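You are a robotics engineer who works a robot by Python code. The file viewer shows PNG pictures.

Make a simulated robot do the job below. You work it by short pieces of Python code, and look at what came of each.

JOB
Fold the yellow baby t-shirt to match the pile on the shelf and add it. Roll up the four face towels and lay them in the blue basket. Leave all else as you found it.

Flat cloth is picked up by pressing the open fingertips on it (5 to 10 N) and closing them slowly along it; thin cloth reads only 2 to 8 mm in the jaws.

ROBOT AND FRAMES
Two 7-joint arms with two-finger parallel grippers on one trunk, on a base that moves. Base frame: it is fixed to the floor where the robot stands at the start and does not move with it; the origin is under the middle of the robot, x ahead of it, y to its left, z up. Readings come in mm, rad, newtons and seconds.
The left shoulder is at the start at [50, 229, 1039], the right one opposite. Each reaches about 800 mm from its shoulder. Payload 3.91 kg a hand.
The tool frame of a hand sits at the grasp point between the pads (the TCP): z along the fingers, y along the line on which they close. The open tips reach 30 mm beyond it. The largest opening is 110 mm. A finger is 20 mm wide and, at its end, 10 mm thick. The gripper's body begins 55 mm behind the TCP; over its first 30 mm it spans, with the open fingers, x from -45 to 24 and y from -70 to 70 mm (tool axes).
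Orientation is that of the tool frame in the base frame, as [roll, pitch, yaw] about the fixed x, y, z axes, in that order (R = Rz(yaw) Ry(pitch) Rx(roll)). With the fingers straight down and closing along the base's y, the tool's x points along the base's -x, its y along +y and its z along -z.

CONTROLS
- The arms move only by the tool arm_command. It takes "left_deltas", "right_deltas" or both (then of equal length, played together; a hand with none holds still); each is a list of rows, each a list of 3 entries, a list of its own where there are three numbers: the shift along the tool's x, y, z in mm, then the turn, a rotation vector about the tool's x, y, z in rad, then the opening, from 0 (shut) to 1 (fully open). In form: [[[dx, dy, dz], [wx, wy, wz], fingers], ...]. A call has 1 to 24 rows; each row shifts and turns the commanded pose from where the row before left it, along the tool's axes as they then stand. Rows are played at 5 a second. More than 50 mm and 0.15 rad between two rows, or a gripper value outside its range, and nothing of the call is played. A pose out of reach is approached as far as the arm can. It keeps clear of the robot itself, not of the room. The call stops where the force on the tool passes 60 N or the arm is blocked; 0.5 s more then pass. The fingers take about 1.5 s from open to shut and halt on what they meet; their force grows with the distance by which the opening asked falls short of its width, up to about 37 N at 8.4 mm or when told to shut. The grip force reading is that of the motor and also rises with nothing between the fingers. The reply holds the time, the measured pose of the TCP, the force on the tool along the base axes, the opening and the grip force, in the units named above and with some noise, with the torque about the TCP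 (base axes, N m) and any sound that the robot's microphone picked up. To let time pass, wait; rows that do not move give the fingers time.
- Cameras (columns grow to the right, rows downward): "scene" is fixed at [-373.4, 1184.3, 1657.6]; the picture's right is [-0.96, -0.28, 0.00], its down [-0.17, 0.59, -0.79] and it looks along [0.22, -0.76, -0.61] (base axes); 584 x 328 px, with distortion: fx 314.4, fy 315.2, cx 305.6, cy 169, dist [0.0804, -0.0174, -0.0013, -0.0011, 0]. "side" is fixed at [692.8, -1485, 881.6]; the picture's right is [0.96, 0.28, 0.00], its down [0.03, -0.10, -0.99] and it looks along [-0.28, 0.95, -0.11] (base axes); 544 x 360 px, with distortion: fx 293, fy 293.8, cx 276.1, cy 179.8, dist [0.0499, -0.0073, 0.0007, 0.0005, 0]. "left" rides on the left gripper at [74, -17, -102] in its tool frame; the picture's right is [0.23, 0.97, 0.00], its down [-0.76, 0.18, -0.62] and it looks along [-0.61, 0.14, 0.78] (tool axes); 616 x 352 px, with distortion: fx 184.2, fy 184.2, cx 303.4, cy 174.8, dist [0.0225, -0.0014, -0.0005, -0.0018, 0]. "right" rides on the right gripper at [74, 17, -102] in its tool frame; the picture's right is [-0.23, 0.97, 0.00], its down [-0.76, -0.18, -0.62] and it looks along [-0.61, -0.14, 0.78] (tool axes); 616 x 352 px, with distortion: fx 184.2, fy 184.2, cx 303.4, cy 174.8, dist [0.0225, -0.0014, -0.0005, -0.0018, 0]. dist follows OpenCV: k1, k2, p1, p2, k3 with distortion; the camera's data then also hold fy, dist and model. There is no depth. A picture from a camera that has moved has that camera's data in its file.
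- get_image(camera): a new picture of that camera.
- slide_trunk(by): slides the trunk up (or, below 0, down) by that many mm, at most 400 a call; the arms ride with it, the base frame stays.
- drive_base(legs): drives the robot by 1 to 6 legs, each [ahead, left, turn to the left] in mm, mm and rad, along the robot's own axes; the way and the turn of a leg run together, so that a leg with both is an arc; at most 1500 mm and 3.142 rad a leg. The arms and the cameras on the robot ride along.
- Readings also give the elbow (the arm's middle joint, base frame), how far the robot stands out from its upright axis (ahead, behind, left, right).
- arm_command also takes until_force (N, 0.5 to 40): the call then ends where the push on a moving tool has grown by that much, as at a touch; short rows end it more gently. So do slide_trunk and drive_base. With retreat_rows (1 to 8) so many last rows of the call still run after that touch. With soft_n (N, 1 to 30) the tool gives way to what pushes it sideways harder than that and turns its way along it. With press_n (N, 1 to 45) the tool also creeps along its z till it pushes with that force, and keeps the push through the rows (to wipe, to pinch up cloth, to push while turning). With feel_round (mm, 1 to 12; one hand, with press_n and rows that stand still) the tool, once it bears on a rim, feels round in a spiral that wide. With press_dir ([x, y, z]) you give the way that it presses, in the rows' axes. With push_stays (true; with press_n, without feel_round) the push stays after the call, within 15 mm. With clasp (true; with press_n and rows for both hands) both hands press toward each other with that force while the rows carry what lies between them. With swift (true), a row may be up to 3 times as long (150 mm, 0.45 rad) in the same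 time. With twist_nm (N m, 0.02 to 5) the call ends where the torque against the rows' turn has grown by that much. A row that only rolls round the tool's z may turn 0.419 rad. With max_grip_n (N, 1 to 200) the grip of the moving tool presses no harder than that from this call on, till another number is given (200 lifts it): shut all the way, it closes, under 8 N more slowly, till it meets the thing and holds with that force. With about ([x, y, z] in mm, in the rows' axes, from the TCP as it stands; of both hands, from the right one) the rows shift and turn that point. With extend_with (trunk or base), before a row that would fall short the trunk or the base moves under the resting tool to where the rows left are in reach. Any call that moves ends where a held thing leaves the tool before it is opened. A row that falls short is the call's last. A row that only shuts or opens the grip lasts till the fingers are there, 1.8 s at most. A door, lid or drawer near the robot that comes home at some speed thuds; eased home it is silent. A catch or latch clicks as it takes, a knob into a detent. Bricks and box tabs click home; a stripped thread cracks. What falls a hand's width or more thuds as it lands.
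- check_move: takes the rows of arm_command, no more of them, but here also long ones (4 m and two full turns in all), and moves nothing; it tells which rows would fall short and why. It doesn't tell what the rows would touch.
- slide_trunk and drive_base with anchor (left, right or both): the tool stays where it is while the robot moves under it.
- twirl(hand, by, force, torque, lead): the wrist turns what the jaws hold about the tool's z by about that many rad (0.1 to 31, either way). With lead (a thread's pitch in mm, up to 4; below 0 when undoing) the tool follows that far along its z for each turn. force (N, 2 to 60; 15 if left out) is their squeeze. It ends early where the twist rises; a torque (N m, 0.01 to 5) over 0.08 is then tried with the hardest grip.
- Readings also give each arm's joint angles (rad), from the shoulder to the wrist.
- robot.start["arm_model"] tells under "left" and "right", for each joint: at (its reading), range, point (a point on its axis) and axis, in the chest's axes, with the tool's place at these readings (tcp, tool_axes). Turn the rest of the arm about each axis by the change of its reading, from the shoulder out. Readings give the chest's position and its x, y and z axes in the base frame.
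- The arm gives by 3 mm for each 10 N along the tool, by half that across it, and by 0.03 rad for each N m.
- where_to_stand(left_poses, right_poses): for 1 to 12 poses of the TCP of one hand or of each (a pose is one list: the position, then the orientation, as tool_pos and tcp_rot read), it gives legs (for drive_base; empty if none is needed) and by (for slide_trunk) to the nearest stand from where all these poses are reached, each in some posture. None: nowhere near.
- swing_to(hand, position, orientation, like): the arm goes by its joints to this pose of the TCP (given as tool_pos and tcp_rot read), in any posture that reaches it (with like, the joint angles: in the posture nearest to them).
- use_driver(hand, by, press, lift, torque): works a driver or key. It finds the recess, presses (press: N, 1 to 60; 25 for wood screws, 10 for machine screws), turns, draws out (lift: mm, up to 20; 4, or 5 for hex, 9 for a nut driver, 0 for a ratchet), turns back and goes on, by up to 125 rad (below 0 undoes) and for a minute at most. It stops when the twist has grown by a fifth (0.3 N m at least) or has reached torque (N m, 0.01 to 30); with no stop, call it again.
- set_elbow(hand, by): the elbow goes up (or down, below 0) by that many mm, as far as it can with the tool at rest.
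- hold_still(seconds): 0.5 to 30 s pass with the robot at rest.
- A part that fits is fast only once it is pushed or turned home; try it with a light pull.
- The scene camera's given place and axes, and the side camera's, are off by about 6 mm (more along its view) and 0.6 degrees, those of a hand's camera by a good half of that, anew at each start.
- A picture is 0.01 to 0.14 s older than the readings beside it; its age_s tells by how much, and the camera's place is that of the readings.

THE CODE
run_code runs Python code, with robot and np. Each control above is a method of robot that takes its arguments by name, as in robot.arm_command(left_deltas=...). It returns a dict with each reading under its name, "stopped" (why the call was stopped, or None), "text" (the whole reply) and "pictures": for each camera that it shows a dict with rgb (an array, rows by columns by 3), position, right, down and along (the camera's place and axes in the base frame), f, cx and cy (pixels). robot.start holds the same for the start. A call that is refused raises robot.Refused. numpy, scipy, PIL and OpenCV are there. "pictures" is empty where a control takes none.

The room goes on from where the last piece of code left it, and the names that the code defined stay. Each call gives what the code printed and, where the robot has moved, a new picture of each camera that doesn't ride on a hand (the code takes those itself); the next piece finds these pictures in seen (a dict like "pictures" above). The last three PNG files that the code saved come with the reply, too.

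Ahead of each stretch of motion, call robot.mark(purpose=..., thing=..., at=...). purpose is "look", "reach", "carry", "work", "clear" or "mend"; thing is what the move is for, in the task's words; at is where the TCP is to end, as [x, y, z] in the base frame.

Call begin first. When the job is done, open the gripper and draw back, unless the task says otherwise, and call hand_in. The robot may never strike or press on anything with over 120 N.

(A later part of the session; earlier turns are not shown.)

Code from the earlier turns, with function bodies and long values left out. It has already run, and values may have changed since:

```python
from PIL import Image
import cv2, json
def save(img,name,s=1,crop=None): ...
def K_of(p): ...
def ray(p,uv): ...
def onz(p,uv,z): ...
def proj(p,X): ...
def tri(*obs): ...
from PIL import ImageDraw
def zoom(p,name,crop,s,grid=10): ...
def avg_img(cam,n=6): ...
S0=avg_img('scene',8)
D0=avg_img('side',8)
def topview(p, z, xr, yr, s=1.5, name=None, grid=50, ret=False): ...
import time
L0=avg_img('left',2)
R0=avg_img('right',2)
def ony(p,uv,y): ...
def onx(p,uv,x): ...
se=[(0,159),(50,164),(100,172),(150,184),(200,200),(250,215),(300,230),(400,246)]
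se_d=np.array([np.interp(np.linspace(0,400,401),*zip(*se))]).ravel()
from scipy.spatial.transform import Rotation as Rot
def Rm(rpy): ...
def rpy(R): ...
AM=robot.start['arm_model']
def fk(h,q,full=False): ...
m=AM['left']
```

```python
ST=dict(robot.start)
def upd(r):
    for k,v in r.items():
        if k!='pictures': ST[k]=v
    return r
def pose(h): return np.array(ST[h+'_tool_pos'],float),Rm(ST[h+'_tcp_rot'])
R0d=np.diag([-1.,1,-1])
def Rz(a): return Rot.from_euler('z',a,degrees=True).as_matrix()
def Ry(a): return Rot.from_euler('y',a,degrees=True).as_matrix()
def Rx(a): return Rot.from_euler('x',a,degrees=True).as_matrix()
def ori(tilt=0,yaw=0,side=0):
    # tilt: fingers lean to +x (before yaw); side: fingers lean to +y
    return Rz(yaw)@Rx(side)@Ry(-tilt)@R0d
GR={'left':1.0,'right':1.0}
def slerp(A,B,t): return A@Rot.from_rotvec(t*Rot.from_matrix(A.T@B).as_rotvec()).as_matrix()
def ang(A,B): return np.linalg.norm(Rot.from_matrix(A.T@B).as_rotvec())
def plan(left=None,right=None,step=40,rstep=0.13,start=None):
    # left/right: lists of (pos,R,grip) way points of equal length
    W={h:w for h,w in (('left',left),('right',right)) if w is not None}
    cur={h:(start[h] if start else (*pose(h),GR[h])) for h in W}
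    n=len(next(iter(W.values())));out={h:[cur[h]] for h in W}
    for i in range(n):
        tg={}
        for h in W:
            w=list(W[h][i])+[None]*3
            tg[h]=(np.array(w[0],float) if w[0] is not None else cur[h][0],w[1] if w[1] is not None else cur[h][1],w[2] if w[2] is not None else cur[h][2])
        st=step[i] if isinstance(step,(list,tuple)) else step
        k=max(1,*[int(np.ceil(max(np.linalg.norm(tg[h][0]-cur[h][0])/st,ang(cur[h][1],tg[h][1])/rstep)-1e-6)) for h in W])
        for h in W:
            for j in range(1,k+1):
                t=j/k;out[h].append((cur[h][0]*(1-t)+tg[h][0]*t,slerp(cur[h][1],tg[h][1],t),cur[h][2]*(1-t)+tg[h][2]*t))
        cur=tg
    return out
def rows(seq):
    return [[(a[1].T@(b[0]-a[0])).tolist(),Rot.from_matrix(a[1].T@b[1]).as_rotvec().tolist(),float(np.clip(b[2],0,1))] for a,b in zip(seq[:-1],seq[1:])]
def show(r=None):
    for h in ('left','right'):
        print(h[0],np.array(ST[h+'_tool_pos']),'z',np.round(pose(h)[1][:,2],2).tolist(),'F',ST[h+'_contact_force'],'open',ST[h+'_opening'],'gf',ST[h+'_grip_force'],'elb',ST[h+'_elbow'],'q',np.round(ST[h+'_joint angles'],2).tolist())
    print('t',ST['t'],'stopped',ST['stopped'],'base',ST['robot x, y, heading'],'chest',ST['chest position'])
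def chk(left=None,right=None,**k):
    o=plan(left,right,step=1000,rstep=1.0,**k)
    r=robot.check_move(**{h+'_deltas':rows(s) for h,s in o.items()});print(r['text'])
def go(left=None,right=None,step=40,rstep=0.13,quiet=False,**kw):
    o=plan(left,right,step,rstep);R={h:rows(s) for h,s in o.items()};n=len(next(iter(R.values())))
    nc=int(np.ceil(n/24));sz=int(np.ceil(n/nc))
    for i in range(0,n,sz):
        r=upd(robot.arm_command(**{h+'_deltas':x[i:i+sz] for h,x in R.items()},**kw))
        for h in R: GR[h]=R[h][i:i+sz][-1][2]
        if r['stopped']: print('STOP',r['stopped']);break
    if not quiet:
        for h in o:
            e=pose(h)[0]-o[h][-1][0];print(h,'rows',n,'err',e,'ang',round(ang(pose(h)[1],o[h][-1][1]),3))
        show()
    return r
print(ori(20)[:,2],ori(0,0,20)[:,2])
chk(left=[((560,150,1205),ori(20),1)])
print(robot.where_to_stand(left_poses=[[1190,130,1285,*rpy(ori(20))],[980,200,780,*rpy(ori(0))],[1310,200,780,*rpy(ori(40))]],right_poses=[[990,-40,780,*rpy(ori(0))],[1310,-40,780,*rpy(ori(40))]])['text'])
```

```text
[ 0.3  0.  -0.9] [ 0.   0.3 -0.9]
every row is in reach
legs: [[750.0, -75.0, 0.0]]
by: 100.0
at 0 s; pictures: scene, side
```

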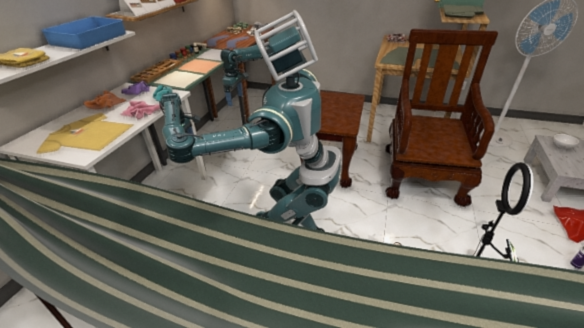

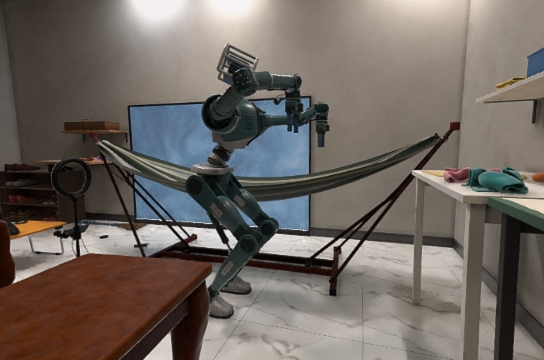

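```python
from scipy.optimize import least_squares
def fkf(h,q):
    m=AMn[h];R=np.eye(3);t=np.zeros(3);pts=[]
    for i in range(7):
        p=m['p'][i];K=m['K'][i];d=q[i]-m['at'][i]
        pts.append(R@p+t)
        Ri=np.eye(3)+np.sin(d)*K+(1-np.cos(d))*m['K2'][i]
        t=R@(p-Ri@p)+t;R=R@Ri
    return R@m['tcp']+t,R@m['A'],pts
AMn={}
for h in AM:
    m=AM[h];ax=[np.array(a)/np.linalg.norm(a) for a in m['axis']]
    Ks=[np.array([[0,-a[2],a[1]],[a[2],0,-a[0]],[-a[1],a[0],0]]) for a in ax]
    AMn[h]=dict(p=np.array(m['point']),K=Ks,K2=[k@k for k in Ks],at=np.array(m['at']),tcp=np.array(m['tcp']),A=Rot.from_matrix(np.array(m['tool_axes']).T).as_matrix(),rng=np.array(m['range']))
def ik(h,p,R,chest,q0=None,yaw=0,w=2.):
    m=AMn[h];q0=np.array(ST[h+'_joint angles'] if q0 is None else q0)
    C=Rz(yaw);pl=C.T@(np.array(p)-chest);Rl=C.T@R
    lo,hi=m['rng'][:,0]+.04,m['rng'][:,1]-.04;q0=np.clip(q0,lo+1e-3,hi-1e-3)
    def f(q):
        T,A,_=fkf(h,q);return np.r_[T-pl,300*Rot.from_matrix(A.T@Rl).as_rotvec(),w*(q-q0)]
    s=least_squares(f,q0,bounds=(lo,hi));e=f(s.x)
    return s.x,np.linalg.norm(e[:6]),C@fkf(h,s.x)[2][3]+chest
print('chest front',ony(D0,(259,118),0),'knee',ony(D0,(278,227),130),'head',ony(D0,(257,62),0),'hip',ony(D0,(233,168),0))
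for bx in (620,660,700):
    ch=np.array([bx,-20,1060.]);print(bx)
    for h,p,R in [('left',[1310,200,780],ori(40)),('right',[1310,-30,780],ori(40)),('left',[1310,-30,780],ori(40)),('left',[1310,60,780],ori(40)),('right',[1030,300,780],ori(0)),('left',[915,200,830],ori(0)),('right',[915,-30,830],ori(0)),('left',[930,200,1130],ori(30)),('right',[930,-30,1130],ori(30))]:
        q,e,el=ik(h,p,R,ch);print('  ',h,p,round(e,1),np.round(q,2).tolist(),el)
```

```text
chest front [ 163.6    0.  1038. ] knee [231.1 130.  422.2] head [ 154.9    0.  1319.6] hip [  9.5   0.  771.8]
620
   left [1310, 200, 780] 0.0 [1.37, 0.54, -1.68, 1.14, 0.95, -0.79, 0.91] [ 940.2  351.6 1003.6]
   right [1310, -30, 780] 0.1 [1.47, -0.03, -1.96, 0.79, -2.05, 0.83, -1.97] [ 977.1 -221.4 1022.1]
   left [1310, -30, 780] 0.1 [1.41, -0.08, -1.81, 0.71, 0.99, -0.88, 1.12] [ 972.5  164.3 1005.2]
   left [1310, 60, 780] 0.0 [1.4, 0.21, -1.74, 0.99, 0.9, -0.89, 1.11] [ 972.2  254.3 1004.2]
   right [1030, 300, 780] 109.6 [1.31, -0.36, -1.57, 1.07, -1.84, 1.34, -1.71] [ 943.4 -120.7  987.5]
   left [915, 200, 830] 0.0 [1.48, 1.14, -1.65, 2.44, 1.43, -1.5, 1.3] [ 816.   482.8 1045.5]
   right [915, -30, 830] 0.0 [1.59, 0.3, -1.73, 2.13, -1.63, 1.43, -1.31] [ 971.9 -321.9 1063.7]
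   left [930, 200, 1130] 0.0 [2.17, 1.05, -1.16, 2.3, 1.92, -1.89, 1.31] [ 806.9  468.5 1162.1]
   right [930, -30, 1130] 0.0 [2.34, 0.31, -1.39, 2.01, -1.25, 1.7, -1.4] [ 884.2 -325.7 1271.5]
660
   left [1310, 200, 780] 0.0 [1.35, 0.66, -1.65, 1.38, 0.83, -0.87, 1.04] [ 961.   382.3 1001.2]
   right [1310, -30, 780] 0.0 [1.49, 0.09, -1.92, 1.09, -2.21, 0.94, -1.78] [1018.8 -256.8 1027.2]
   left [1310, -30, 780] 0.0 [1.4, 0.05, -1.77, 1.03, 0.84, -1.01, 1.3] [1015.6  203.5 1004.5]
   left [1310, 60, 780] 0.0 [1.38, 0.32, -1.71, 1.25, 0.78, -1.0, 1.24] [1004.8  286.6 1000.3]
   right [1030, 300, 780] 104.2 [1.28, -0.36, -1.57, 1.16, -1.87, 1.37, -1.62] [ 981.3 -120.7  980. ]
   left [915, 200, 830] 24.6 [1.46, 1.15, -1.65, 2.47, 1.44, -1.51, 1.33] [ 852.9  484.2 1042. ]
   right [915, -30, 830] 0.0 [1.58, 0.26, -1.73, 2.24, -1.66, 1.44, -1.16] [1014.4 -311.  1059.3]
   left [930, 200, 1130] 0.0 [2.24, 1.07, -1.12, 2.37, 2.06, -1.91, 1.4] [ 832.4  473.  1168.6]
   right [930, -30, 1130] 0.0 [2.41, 0.3, -1.35, 2.08, -1.15, 1.69, -1.31] [ 908.5 -321.4 1287.7]
700
   left [1310, 200, 780] 0.0 [1.32, 0.75, -1.64, 1.58, 0.74, -0.94, 1.14] [981.9 406.5 998.9]
   right [1310, -30, 780] 0.0 [1.49, 0.16, -1.89, 1.31, -2.32, 1.05, -1.65] [1057.2 -281.  1027.2]
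   left [1310, -30, 780] 0.0 [1.39, 0.13, -1.75, 1.26, 0.74, -1.12, 1.42] [1054.2  228.8 1000.4]
   left [1310, 60, 780] 0.0 [1.36, 0.4, -1.69, 1.46, 0.7, -1.1, 1.34] [1036.5  310.2  995.6]
   right [1030, 300, 780] 101.7 [1.25, -0.36, -1.57, 1.25, -1.9, 1.4, -1.53] [1018.4 -120.7  970.5]
   left [915, 200, 830] 57.7 [1.43, 1.14, -1.65, 2.47, 1.47, -1.52, 1.33] [ 895.1  482.7 1037.2]
   right [915, -30, 830] 0.0 [1.56, 0.2, -1.72, 2.33, -1.69, 1.47, -1.01] [1057.5 -292.6 1053.2]
   left [930, 200, 1130] 0.0 [2.34, 1.09, -1.08, 2.43, 2.22, -1.92, 1.49] [ 857.2  476.  1177.2]
   right [930, -30, 1130] 0.0 [2.5, 0.28, -1.31, 2.12, -1.05, 1.66, -1.22] [ 928.3 -315.6 1305.5]
at 0 s; pictures: none, as the robot has not moved
```

```python
for y in (160,180,200,220,240): print(y,ony(S0,(316,200),y),ony(D0,(194,185),-y),'| knee',ony(D0,(248,244),-y))
zoom(S0,'a.png',(240,120,360,240),8)
zoom(D0,'b.png',(180,220,350,330),7)
```

```text
160 [-121.1  160.   656. ] [-136.8 -160.   691.7] | knee [ 158.5 -160.   406.6]
180 [-126.   180.   675.5] [-124.3 -180.   694.6] | knee [ 166.5 -180.   413.8]
200 [-130.9  200.   695.1] [-111.8 -200.   697.5] | knee [ 174.6 -200.   421. ]
220 [-135.9  220.   714.6] [ -99.3 -220.   700.3] | knee [ 182.7 -220.   428.1]
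240 [-140.8  240.   734.2] [ -86.8 -240.   703.2] | knee [ 190.7 -240.   435.3]
at 0 s; pictures: a.png, b.png
```

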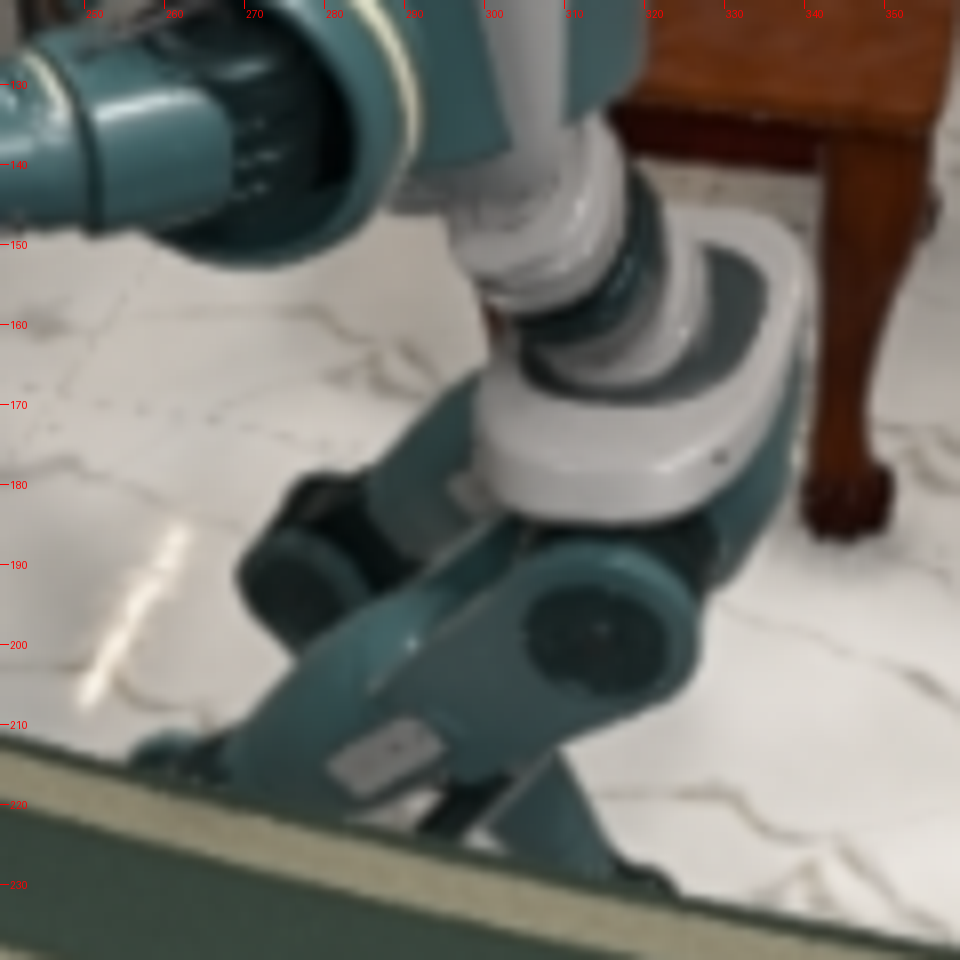

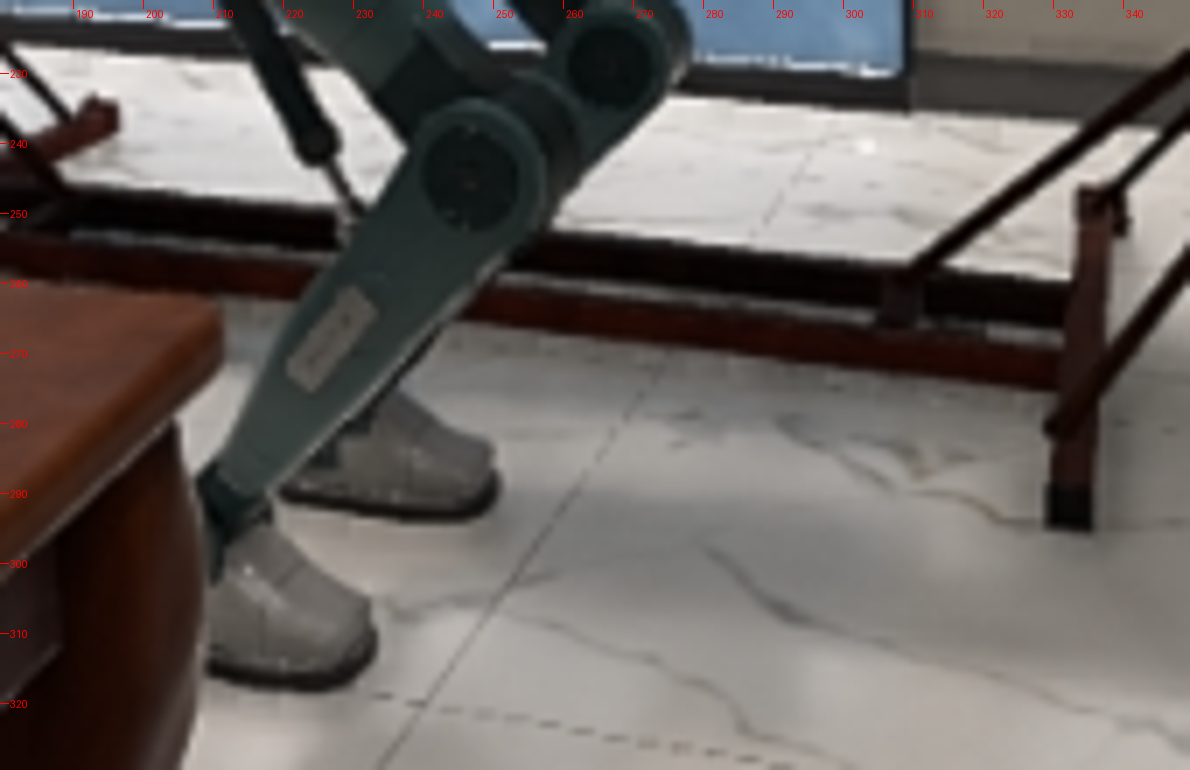

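```python
Lw=[((530,150,1270),ori(25),0.6)];Rw=[((335,-80,1020),ori(3),0.6)]
chk(left=Lw,right=Rw)
robot.mark(purpose='look',thing='pile on the shelf',at=[1190,130,1270])
t0=time.time()
go(left=Lw,right=Rw,step=45)
print(time.time()-t0)
```

```text
every row is in reach
left rows 9 err [-0.4 -0.4  0. ] ang 0.006
right rows 9 err [-0.5 -0.5  0. ] ang 0.008
l [ 529.6  149.6 1270. ] z [0.42, 0.0, -0.91] F [0.4, 0.0, -0.1] open 66.0 gf 0.0 elb [266.2, 292.1, 1252.9] q [2.35, 0.27, -1.55, 0.83, 1.74, -1.88, 0.59]
r [ 334.5  -80.5 1020. ] z [0.04, 0.0, -1.0] F [0.1, 0.0, 0.2] open 66.2 gf 0.0 elb [293.9, -376.1, 1163.0] q [2.04, 0.56, -1.47, 2.03, -1.11, 1.69, -1.63]
t 2.5 stopped None base [1.3, -2.2, 0.0] chest [0.2, 0.1, 1038.9]
1.343674898147583
at 2 s; pictures: scene, side
```

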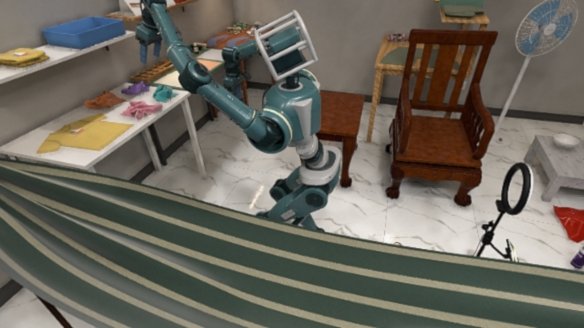

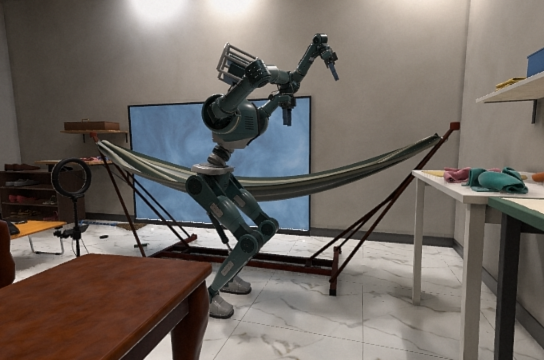

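```python
S1=avg_img('scene',8)
robot.mark(purpose='reach',thing='yellow baby t-shirt',at=[995,-100,1020])
r=upd(robot.drive_base(legs=[[660,-20,0]]));show()
L1=avg_img('left',4);R1=avg_img('right',4)
save(L1['rgb'][::-1,::-1],'l.png',2);save(R1['rgb'][::-1,::-1],'r.png',2)
```

```text
l [ 847.5  142.2 1269.7] z [0.42, 0.0, -0.91] F [-0.2, -0.5, 0.5] open 66.0 gf 0.1 elb [584.0, 286.1, 1253.0] q [2.35, 0.27, -1.55, 0.84, 1.74, -1.88, 0.6]
r [ 654.   -88.4 1020.3] z [0.05, 0.0, -1.0] F [0.0, 0.2, -0.1] open 66.2 gf 0.0 elb [613.8, -384.1, 1162.9] q [2.04, 0.56, -1.47, 2.03, -1.11, 1.69, -1.63]
t 9.2 stopped stopped in leg 1: the robot was blocked (the scanner: something stands in the base's way); the commanded pose is now the measured one base [320.0, -9.6, 0.005] chest [318.9, -9.0, 1039.0]
at 9 s; pictures: scene, side, l.png, r.png
```

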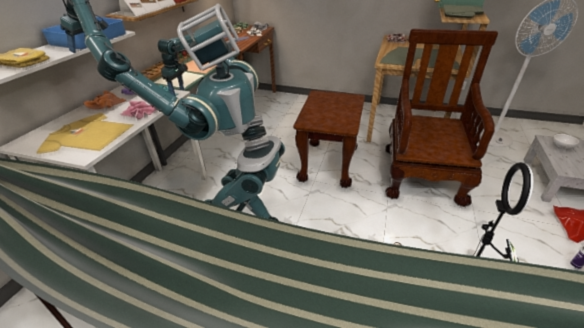

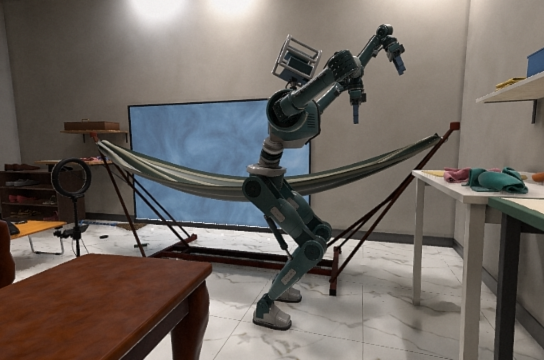

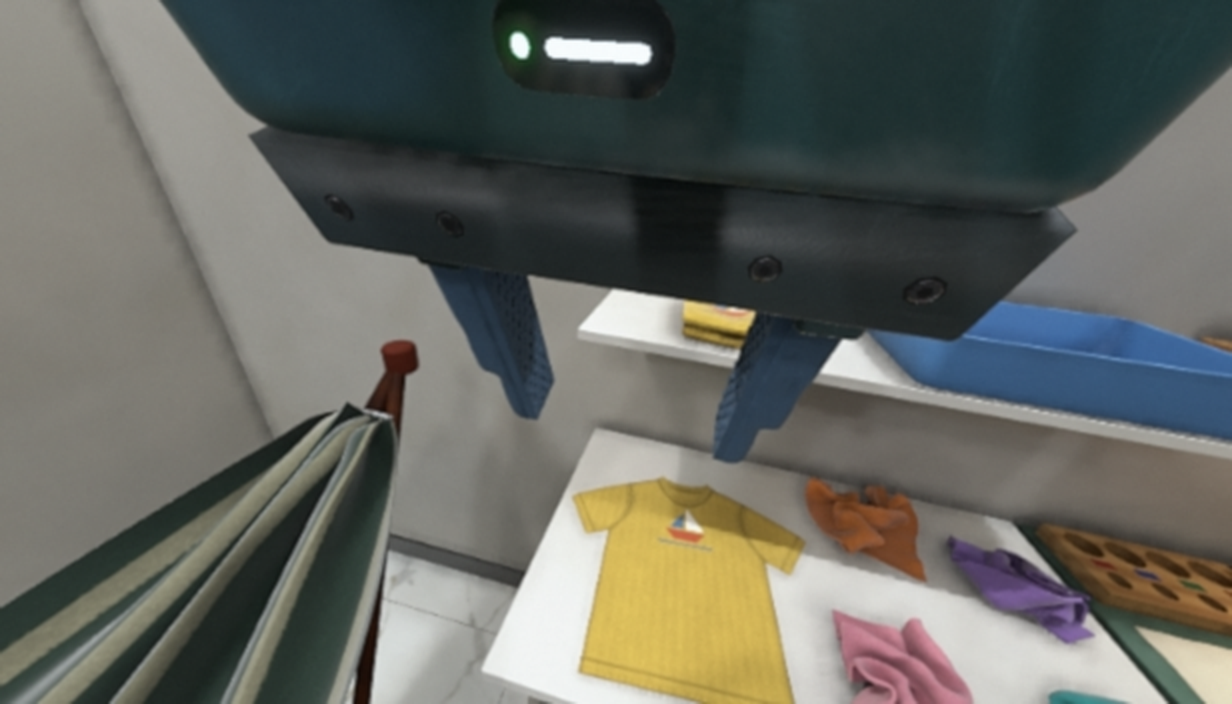

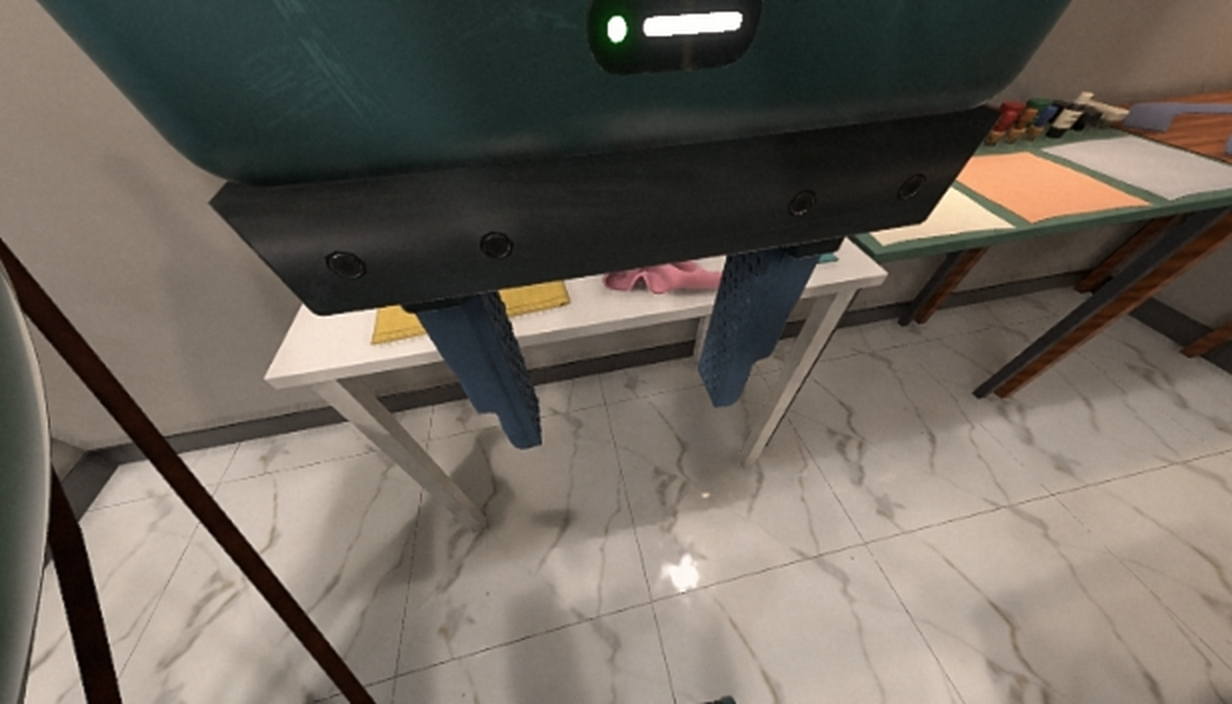

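```python
print(r['text'][:300])
topview(L1,750,(880,1480),(-600,400),1.4,'a.png')
zoom(L1,'b.png',(100,150,360,230),5)
```

```text
t: 9.2
left_tool_pos: [847.5, 142.2, 1269.7]
left_tcp_rot: [3.138, 0.436, -3.14]
left_contact_force: [-0.2, -0.5, 0.5]
left_ft_torque: [0.08, 0.01, 0.08]
left_opening: 66.0
left_grip_force: 0.1
left_joint angles: [2.351, 0.274, -1.546, 0.845, 1.744, -1.88, 0.599]
left_elbow: [584.0, 286.1, 1253.0]
r
at 9 s; pictures: a.png, b.png
```

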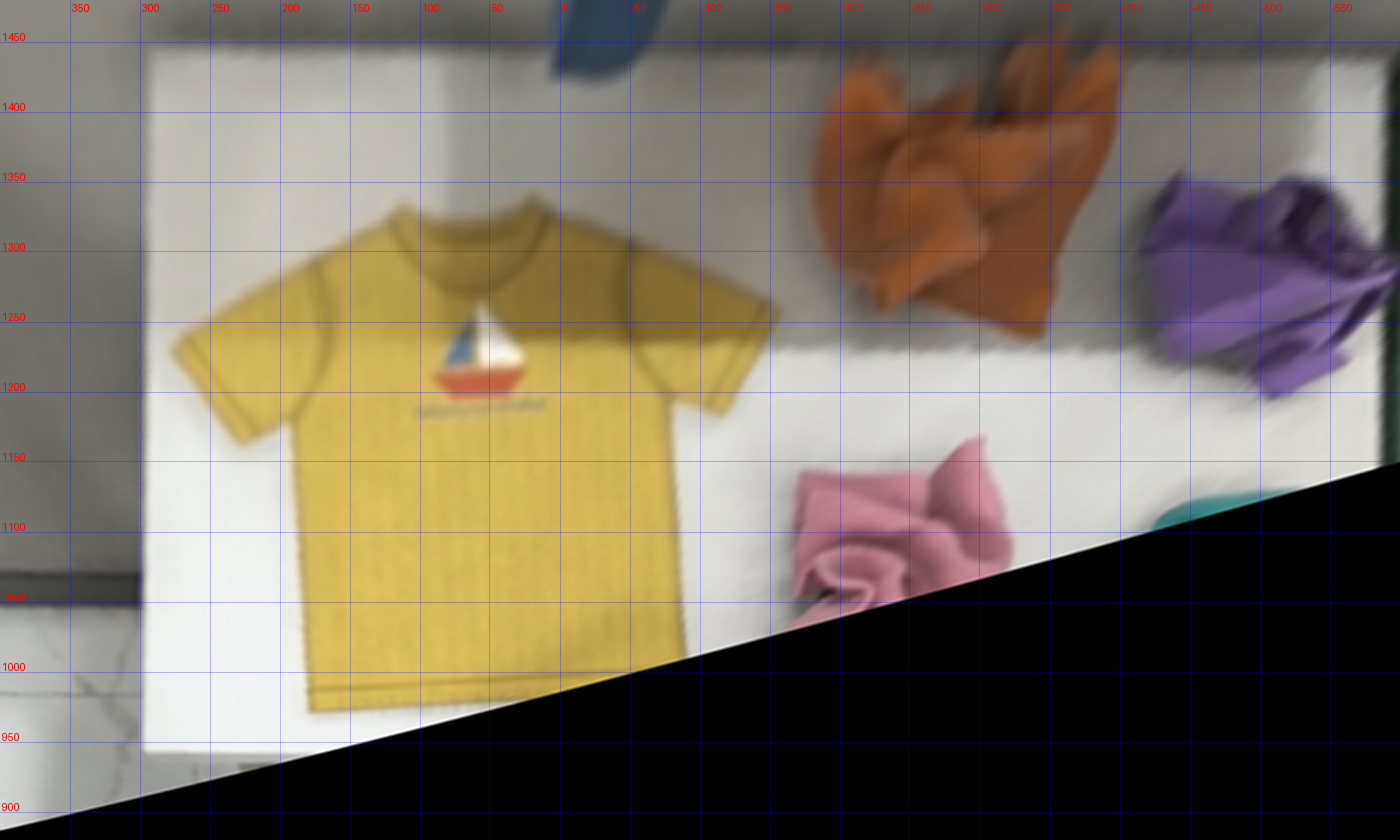

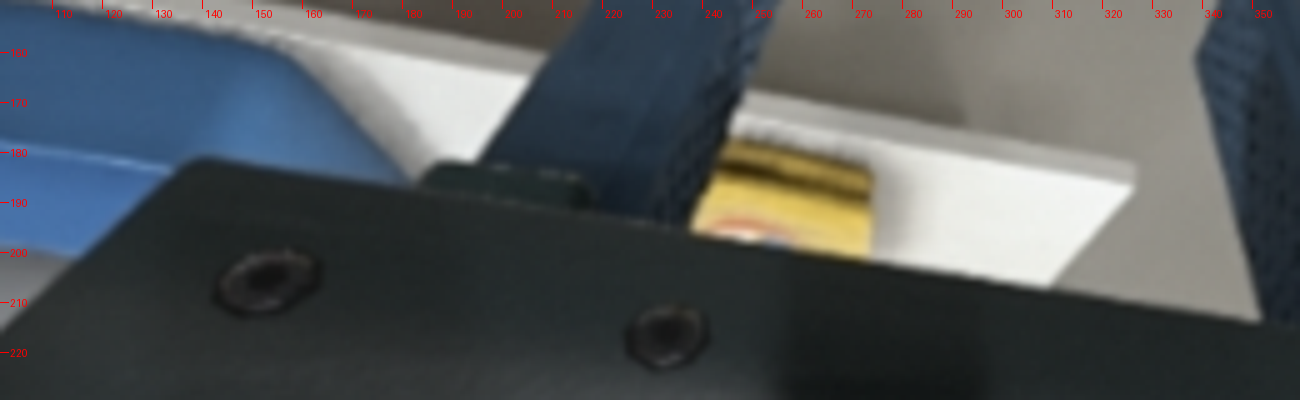

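```python
def fl(u,v): return (615.5-(u/2)+0.0,351.5-(v/2)+0.0)   # from the flipped, doubled picture
print('table FL',tri((L1,fl(483,669)),(R1,fl(265,377)),(D0,(411.3,169.5))))
print('table FR',tri((R1,fl(886,272)),(D0,(462.5,194.7))))
print('hem L',tri((L1,fl(580,672)),(R1,fl(371,344))))
print('shelf corner',tri((L1,(326,186.5)),(D0,(475.5,99))))
print('pile left front',tri((L1,(274,190)),(D0,(495,86))))
for z in (1108,): print(onz(L1,(274,183),z),onz(L1,(159,162),z))
```

```text
table FL (array([946.2, 294.8, 762. ]), [4.9, 3.1, 4.5])
table FR (array([ 954.8, -573.3,  756.6]), [2.9, 2.9])
hem L (array([961.3, 175.4, 776.6]), [0.2, 0.2])
shelf corner (array([1215.1,  271.7, 1116.1]), [6.2, 6.2])
pile left front (array([1240.4,  124.9, 1145.8]), [8.5, 8.5])
[1258.2  123.6 1108. ] [1247.8 -186.3 1108. ]
at 9 s; pictures: none, as the robot has not moved
```

```python
robot.mark(purpose='reach',thing='yellow baby t-shirt',at=[995,-170,1020])
r=upd(robot.drive_base(legs=[[40,-92,0],[300,8,-0.005]]));show()
L2=avg_img('left',4);R2=avg_img('right',4)
save(L2['rgb'][::-1,::-1],'l.png',2);save(R2['rgb'][::-1,::-1],'r.png',2)
```

```text
l [1188.2   59.3 1269.5] z [0.42, 0.0, -0.91] F [-0.4, -0.1, -0.1] open 66.0 gf 0.1 elb [924.1, 203.1, 1252.9] q [2.35, 0.27, -1.55, 0.84, 1.74, -1.88, 0.6]
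r [ 994.1 -170.4 1019.9] z [0.05, 0.0, -1.0] F [0.0, 0.0, -0.1] open 66.2 gf 0.0 elb [953.0, -466.1, 1163.0] q [2.04, 0.56, -1.47, 2.03, -1.11, 1.69, -1.63]
t 12.6 stopped None base [657.9, -93.3, 0.004] chest [659.1, -90.8, 1038.7]
at 13 s; pictures: scene, side, l.png, r.png
```

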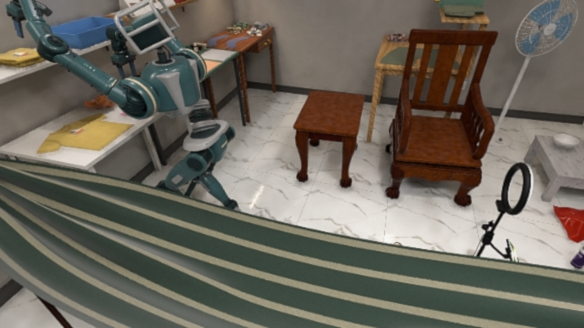

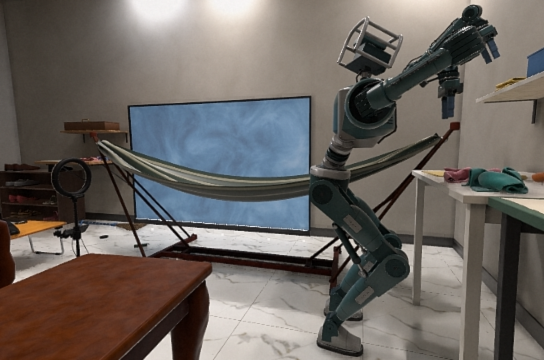

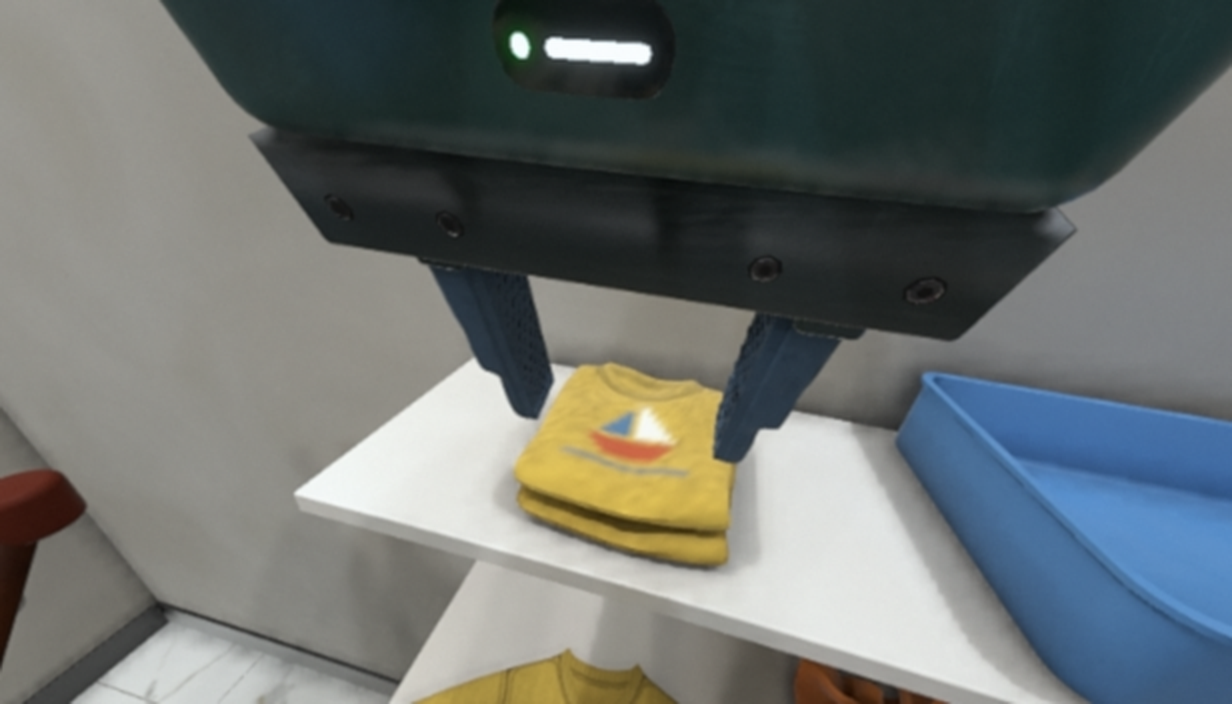

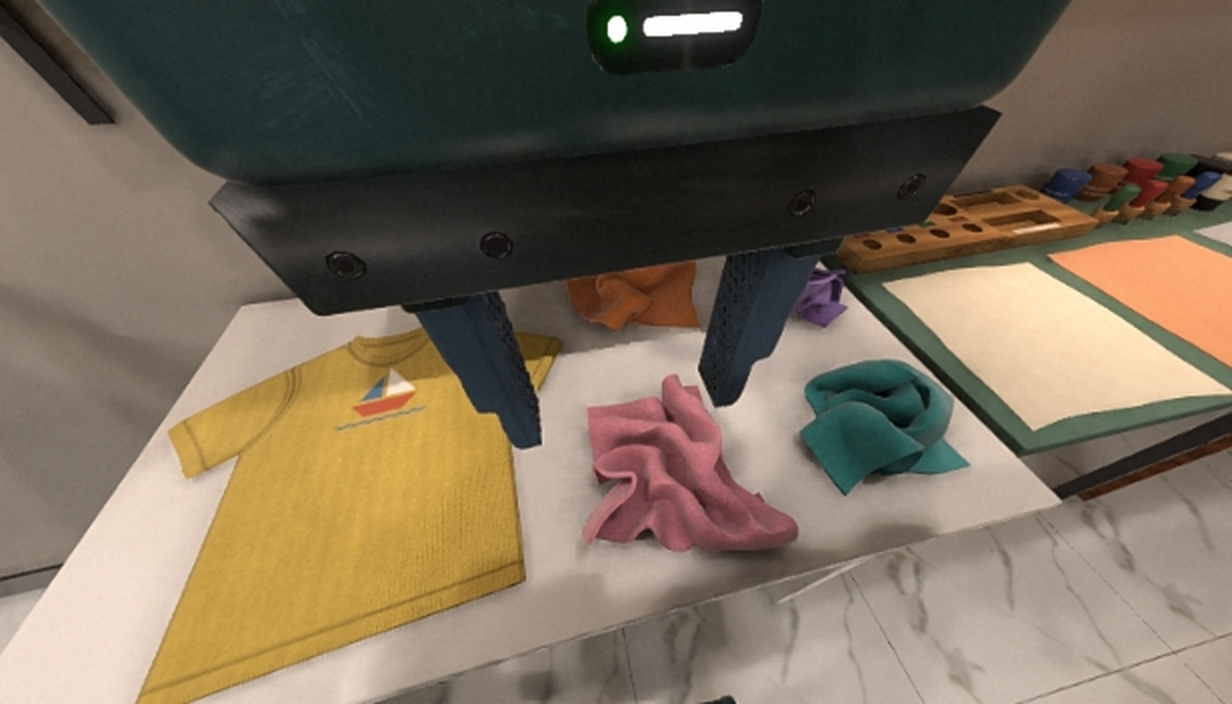

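```python
print('shelf corner',tri((L1,(326,186.5)),(L2,fl(295,494))))
print('boat hull left on table',tri((L1,fl(667,530)),(R2,fl(350,408))), 'sail tip',tri((L1,fl(688,509)),(R2,fl(393,367))))
print('sleeve tip',tri((L1,fl(572,496)),(R2,fl(167,431))),'hemL',tri((L1,fl(580,672)),(R2,fl(136,703))),'neck',tri((L1,fl(661,477)),(R2,fl(356,336)),(L2,fl(568,649))))
print('pile hull',tri((L1,(247,195)),(L2,fl(630,459))))
topview(L2,1150,(1180,1480),(-100,200),3,'a.png',grid=20)
topview(R2,756,(880,1480),(-600,400),1.4,'b.png')
zoom(L2,'c.png',(220,50,390,190),7)
```

```text
shelf corner (array([1211.7,  274.1, 1112.5]), [1.7, 1.7])
boat hull left on table (array([1195.9,   91.7,  775.3]), [6.2, 6.2]) sail tip (array([1249.7,   58. ,  774.8]), [4.4, 4.4])
sleeve tip (array([1217.5,  274.2,  770.8]), [3.4, 3.4]) hemL (array([977.9, 179. , 760.7]), [9.5, 9.5]) neck (array([1322.1,  116.4,  769.2]), [6.3, 5.0, 2.0])
pile hull (array([1260.8,   57.9, 1159. ]), [3.3, 3.3])
at 13 s; pictures: a.png, b.png, c.png
```

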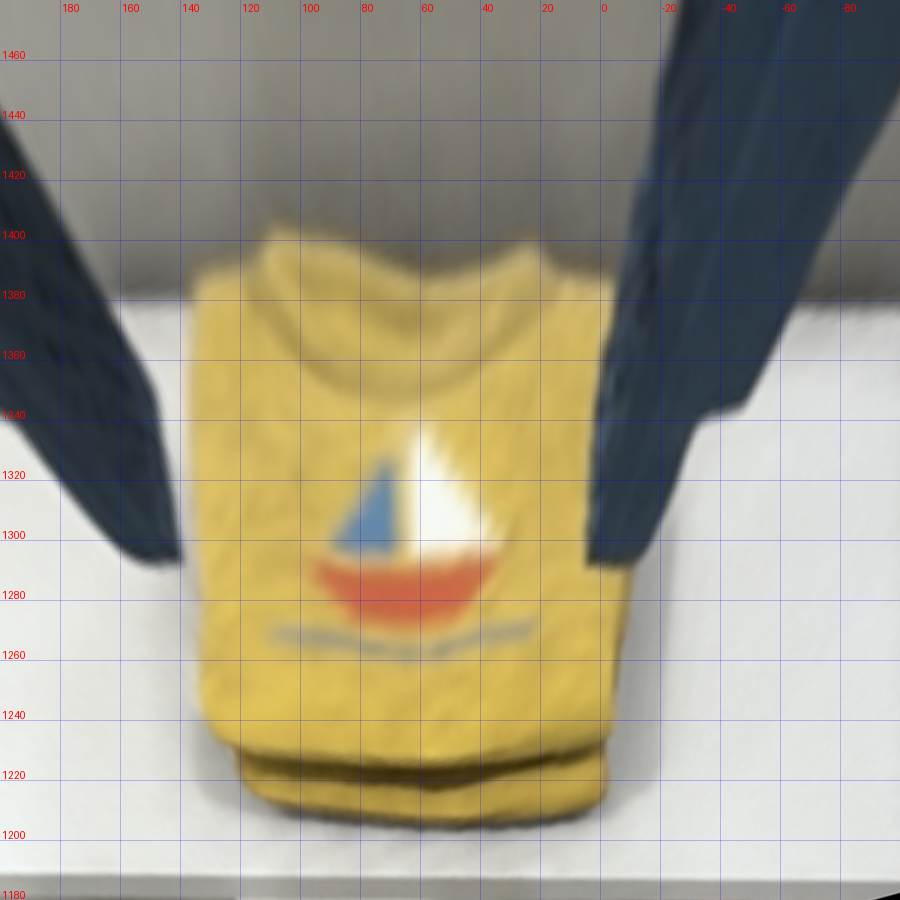

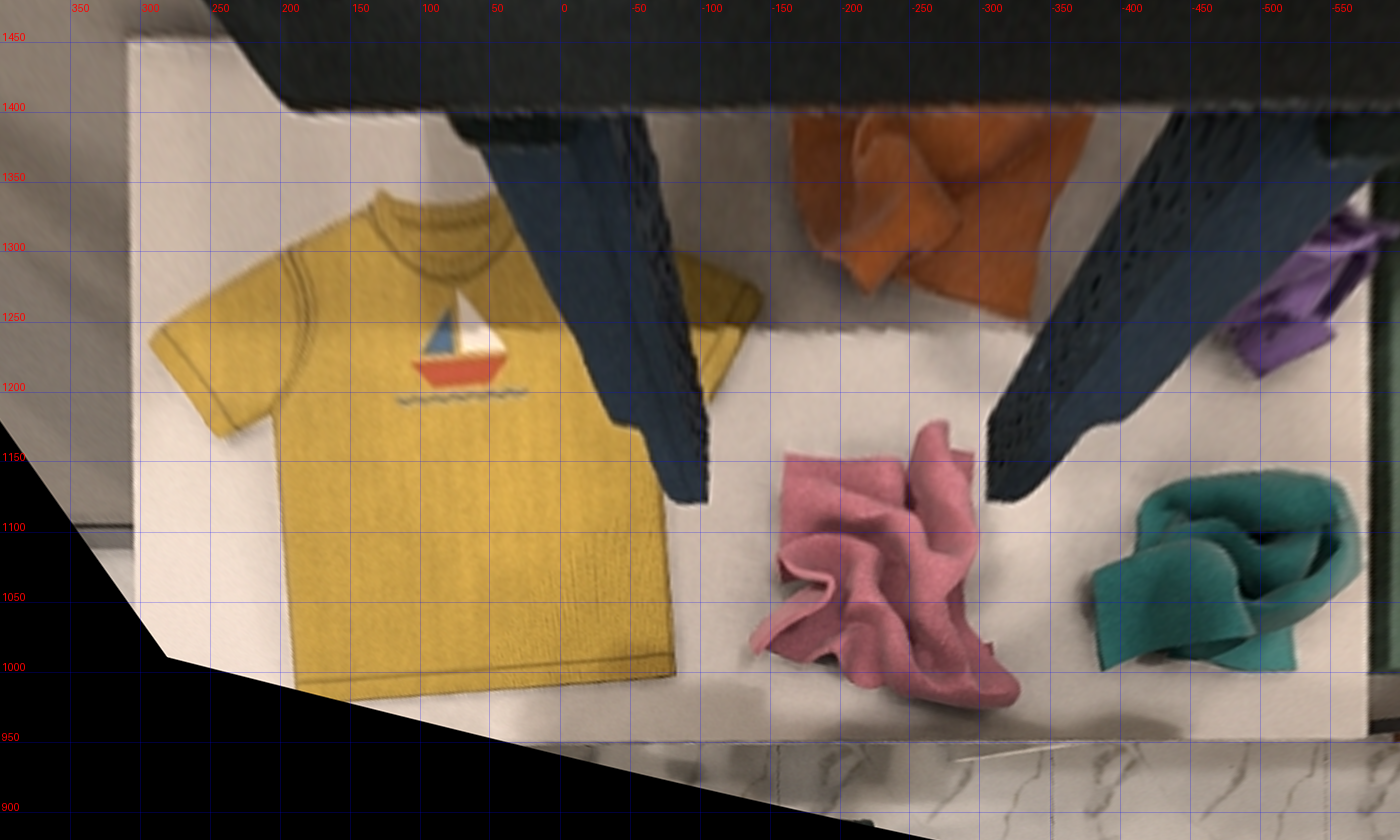

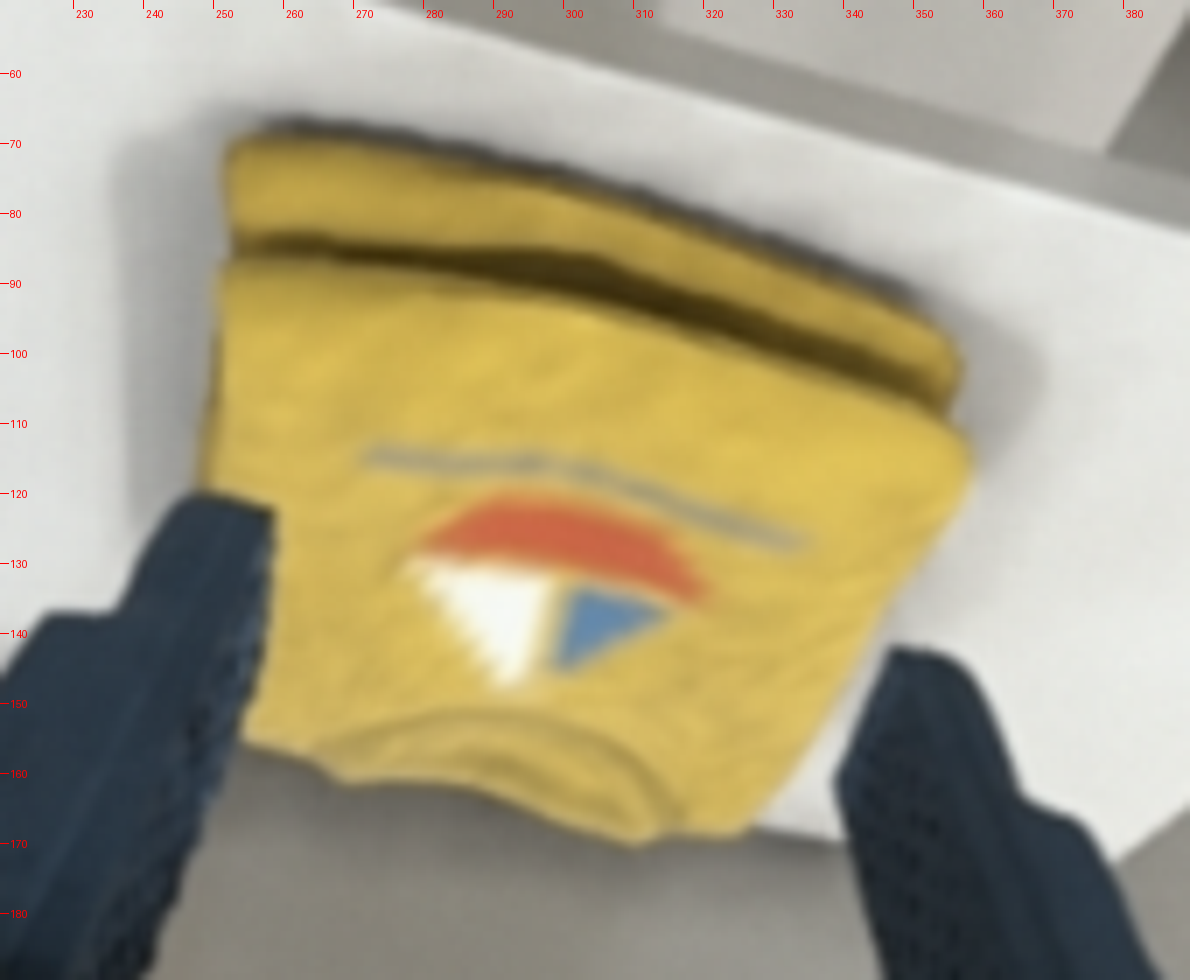

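```python
Lw=[((1090,100,1180),ori(15,1),0.5),((992,155,840),ori(0,4),0.36)];Rw=[((998,-140,975),ori(2,1),0.5),((1008,-50,840),ori(0,4),0.36)]
chk(left=Lw,right=Rw)
chk(left=Lw+[((992,155,785),ori(0,4),0.36),((960,160,1150),ori(30,0),0.36),((1310,160,785),ori(35,0),0.36)],right=Rw+[((1008,-50,785),ori(0,4),0.36),((960,-50,1150),ori(30,0),0.36),((1310,-50,785),ori(35,0),0.36)])
```

```text
every row is in reach
every row is in reach
at 13 s; pictures: scene, side
```

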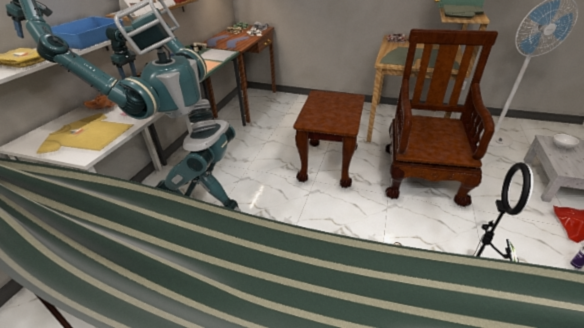

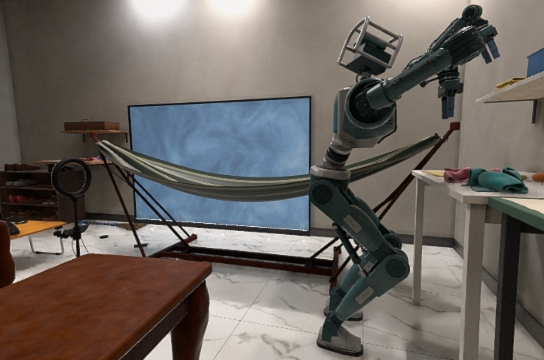

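```python
robot.mark(purpose='reach',thing='yellow baby t-shirt',at=[992,155,790])
go(left=Lw,right=Rw,step=45)
def snap(n=3,s=2):
    a=avg_img('left',n);b=avg_img('right',n)
    save(a['rgb'][::-1,::-1],'l.png',s);save(b['rgb'][::-1,::-1],'r.png',s);return a,b
L3,R3=snap()
def side_by(ims,name):
    W=sum(i.width for i in ims);H=max(i.height for i in ims);o=Image.new('RGB',(W,H));x=0
    for i in ims:o.paste(i,(x,0));x+=i.width
    o.save(name)
side_by([topview(L3,760,(920,1120),(60,260),3.3,grid=20),topview(R3,760,(920,1120),(-150,50),3.3,grid=20)],'a.png')
```

```text
left rows 12 err [-0.2  0.1  0.2] ang 0.006
right rows 12 err [ 0.1  0.1 -0.2] ang 0.008
l [991.8 155.1 840.2] z [0.01, -0.0, -1.0] F [-0.3, -0.2, -0.2] open 40.0 gf 0.1 elb [846.1, 413.0, 1086.0] q [1.96, 1.14, -2.04, 2.31, 1.61, -1.38, 1.2]
r [1008.1  -49.9  839.8] z [0.0, 0.0, -1.0] F [-0.2, -0.1, -0.4] open 39.2 gf 0.1 elb [1016.9, -346.9, 1078.9] q [1.71, 0.15, -1.73, 1.84, -1.48, 1.4, -1.54]
t 15.5 stopped None base [658.3, -93.3, 0.004] chest [659.4, -90.9, 1038.8]
at 15 s; pictures: scene, side, l.png, r.png, a.png
```

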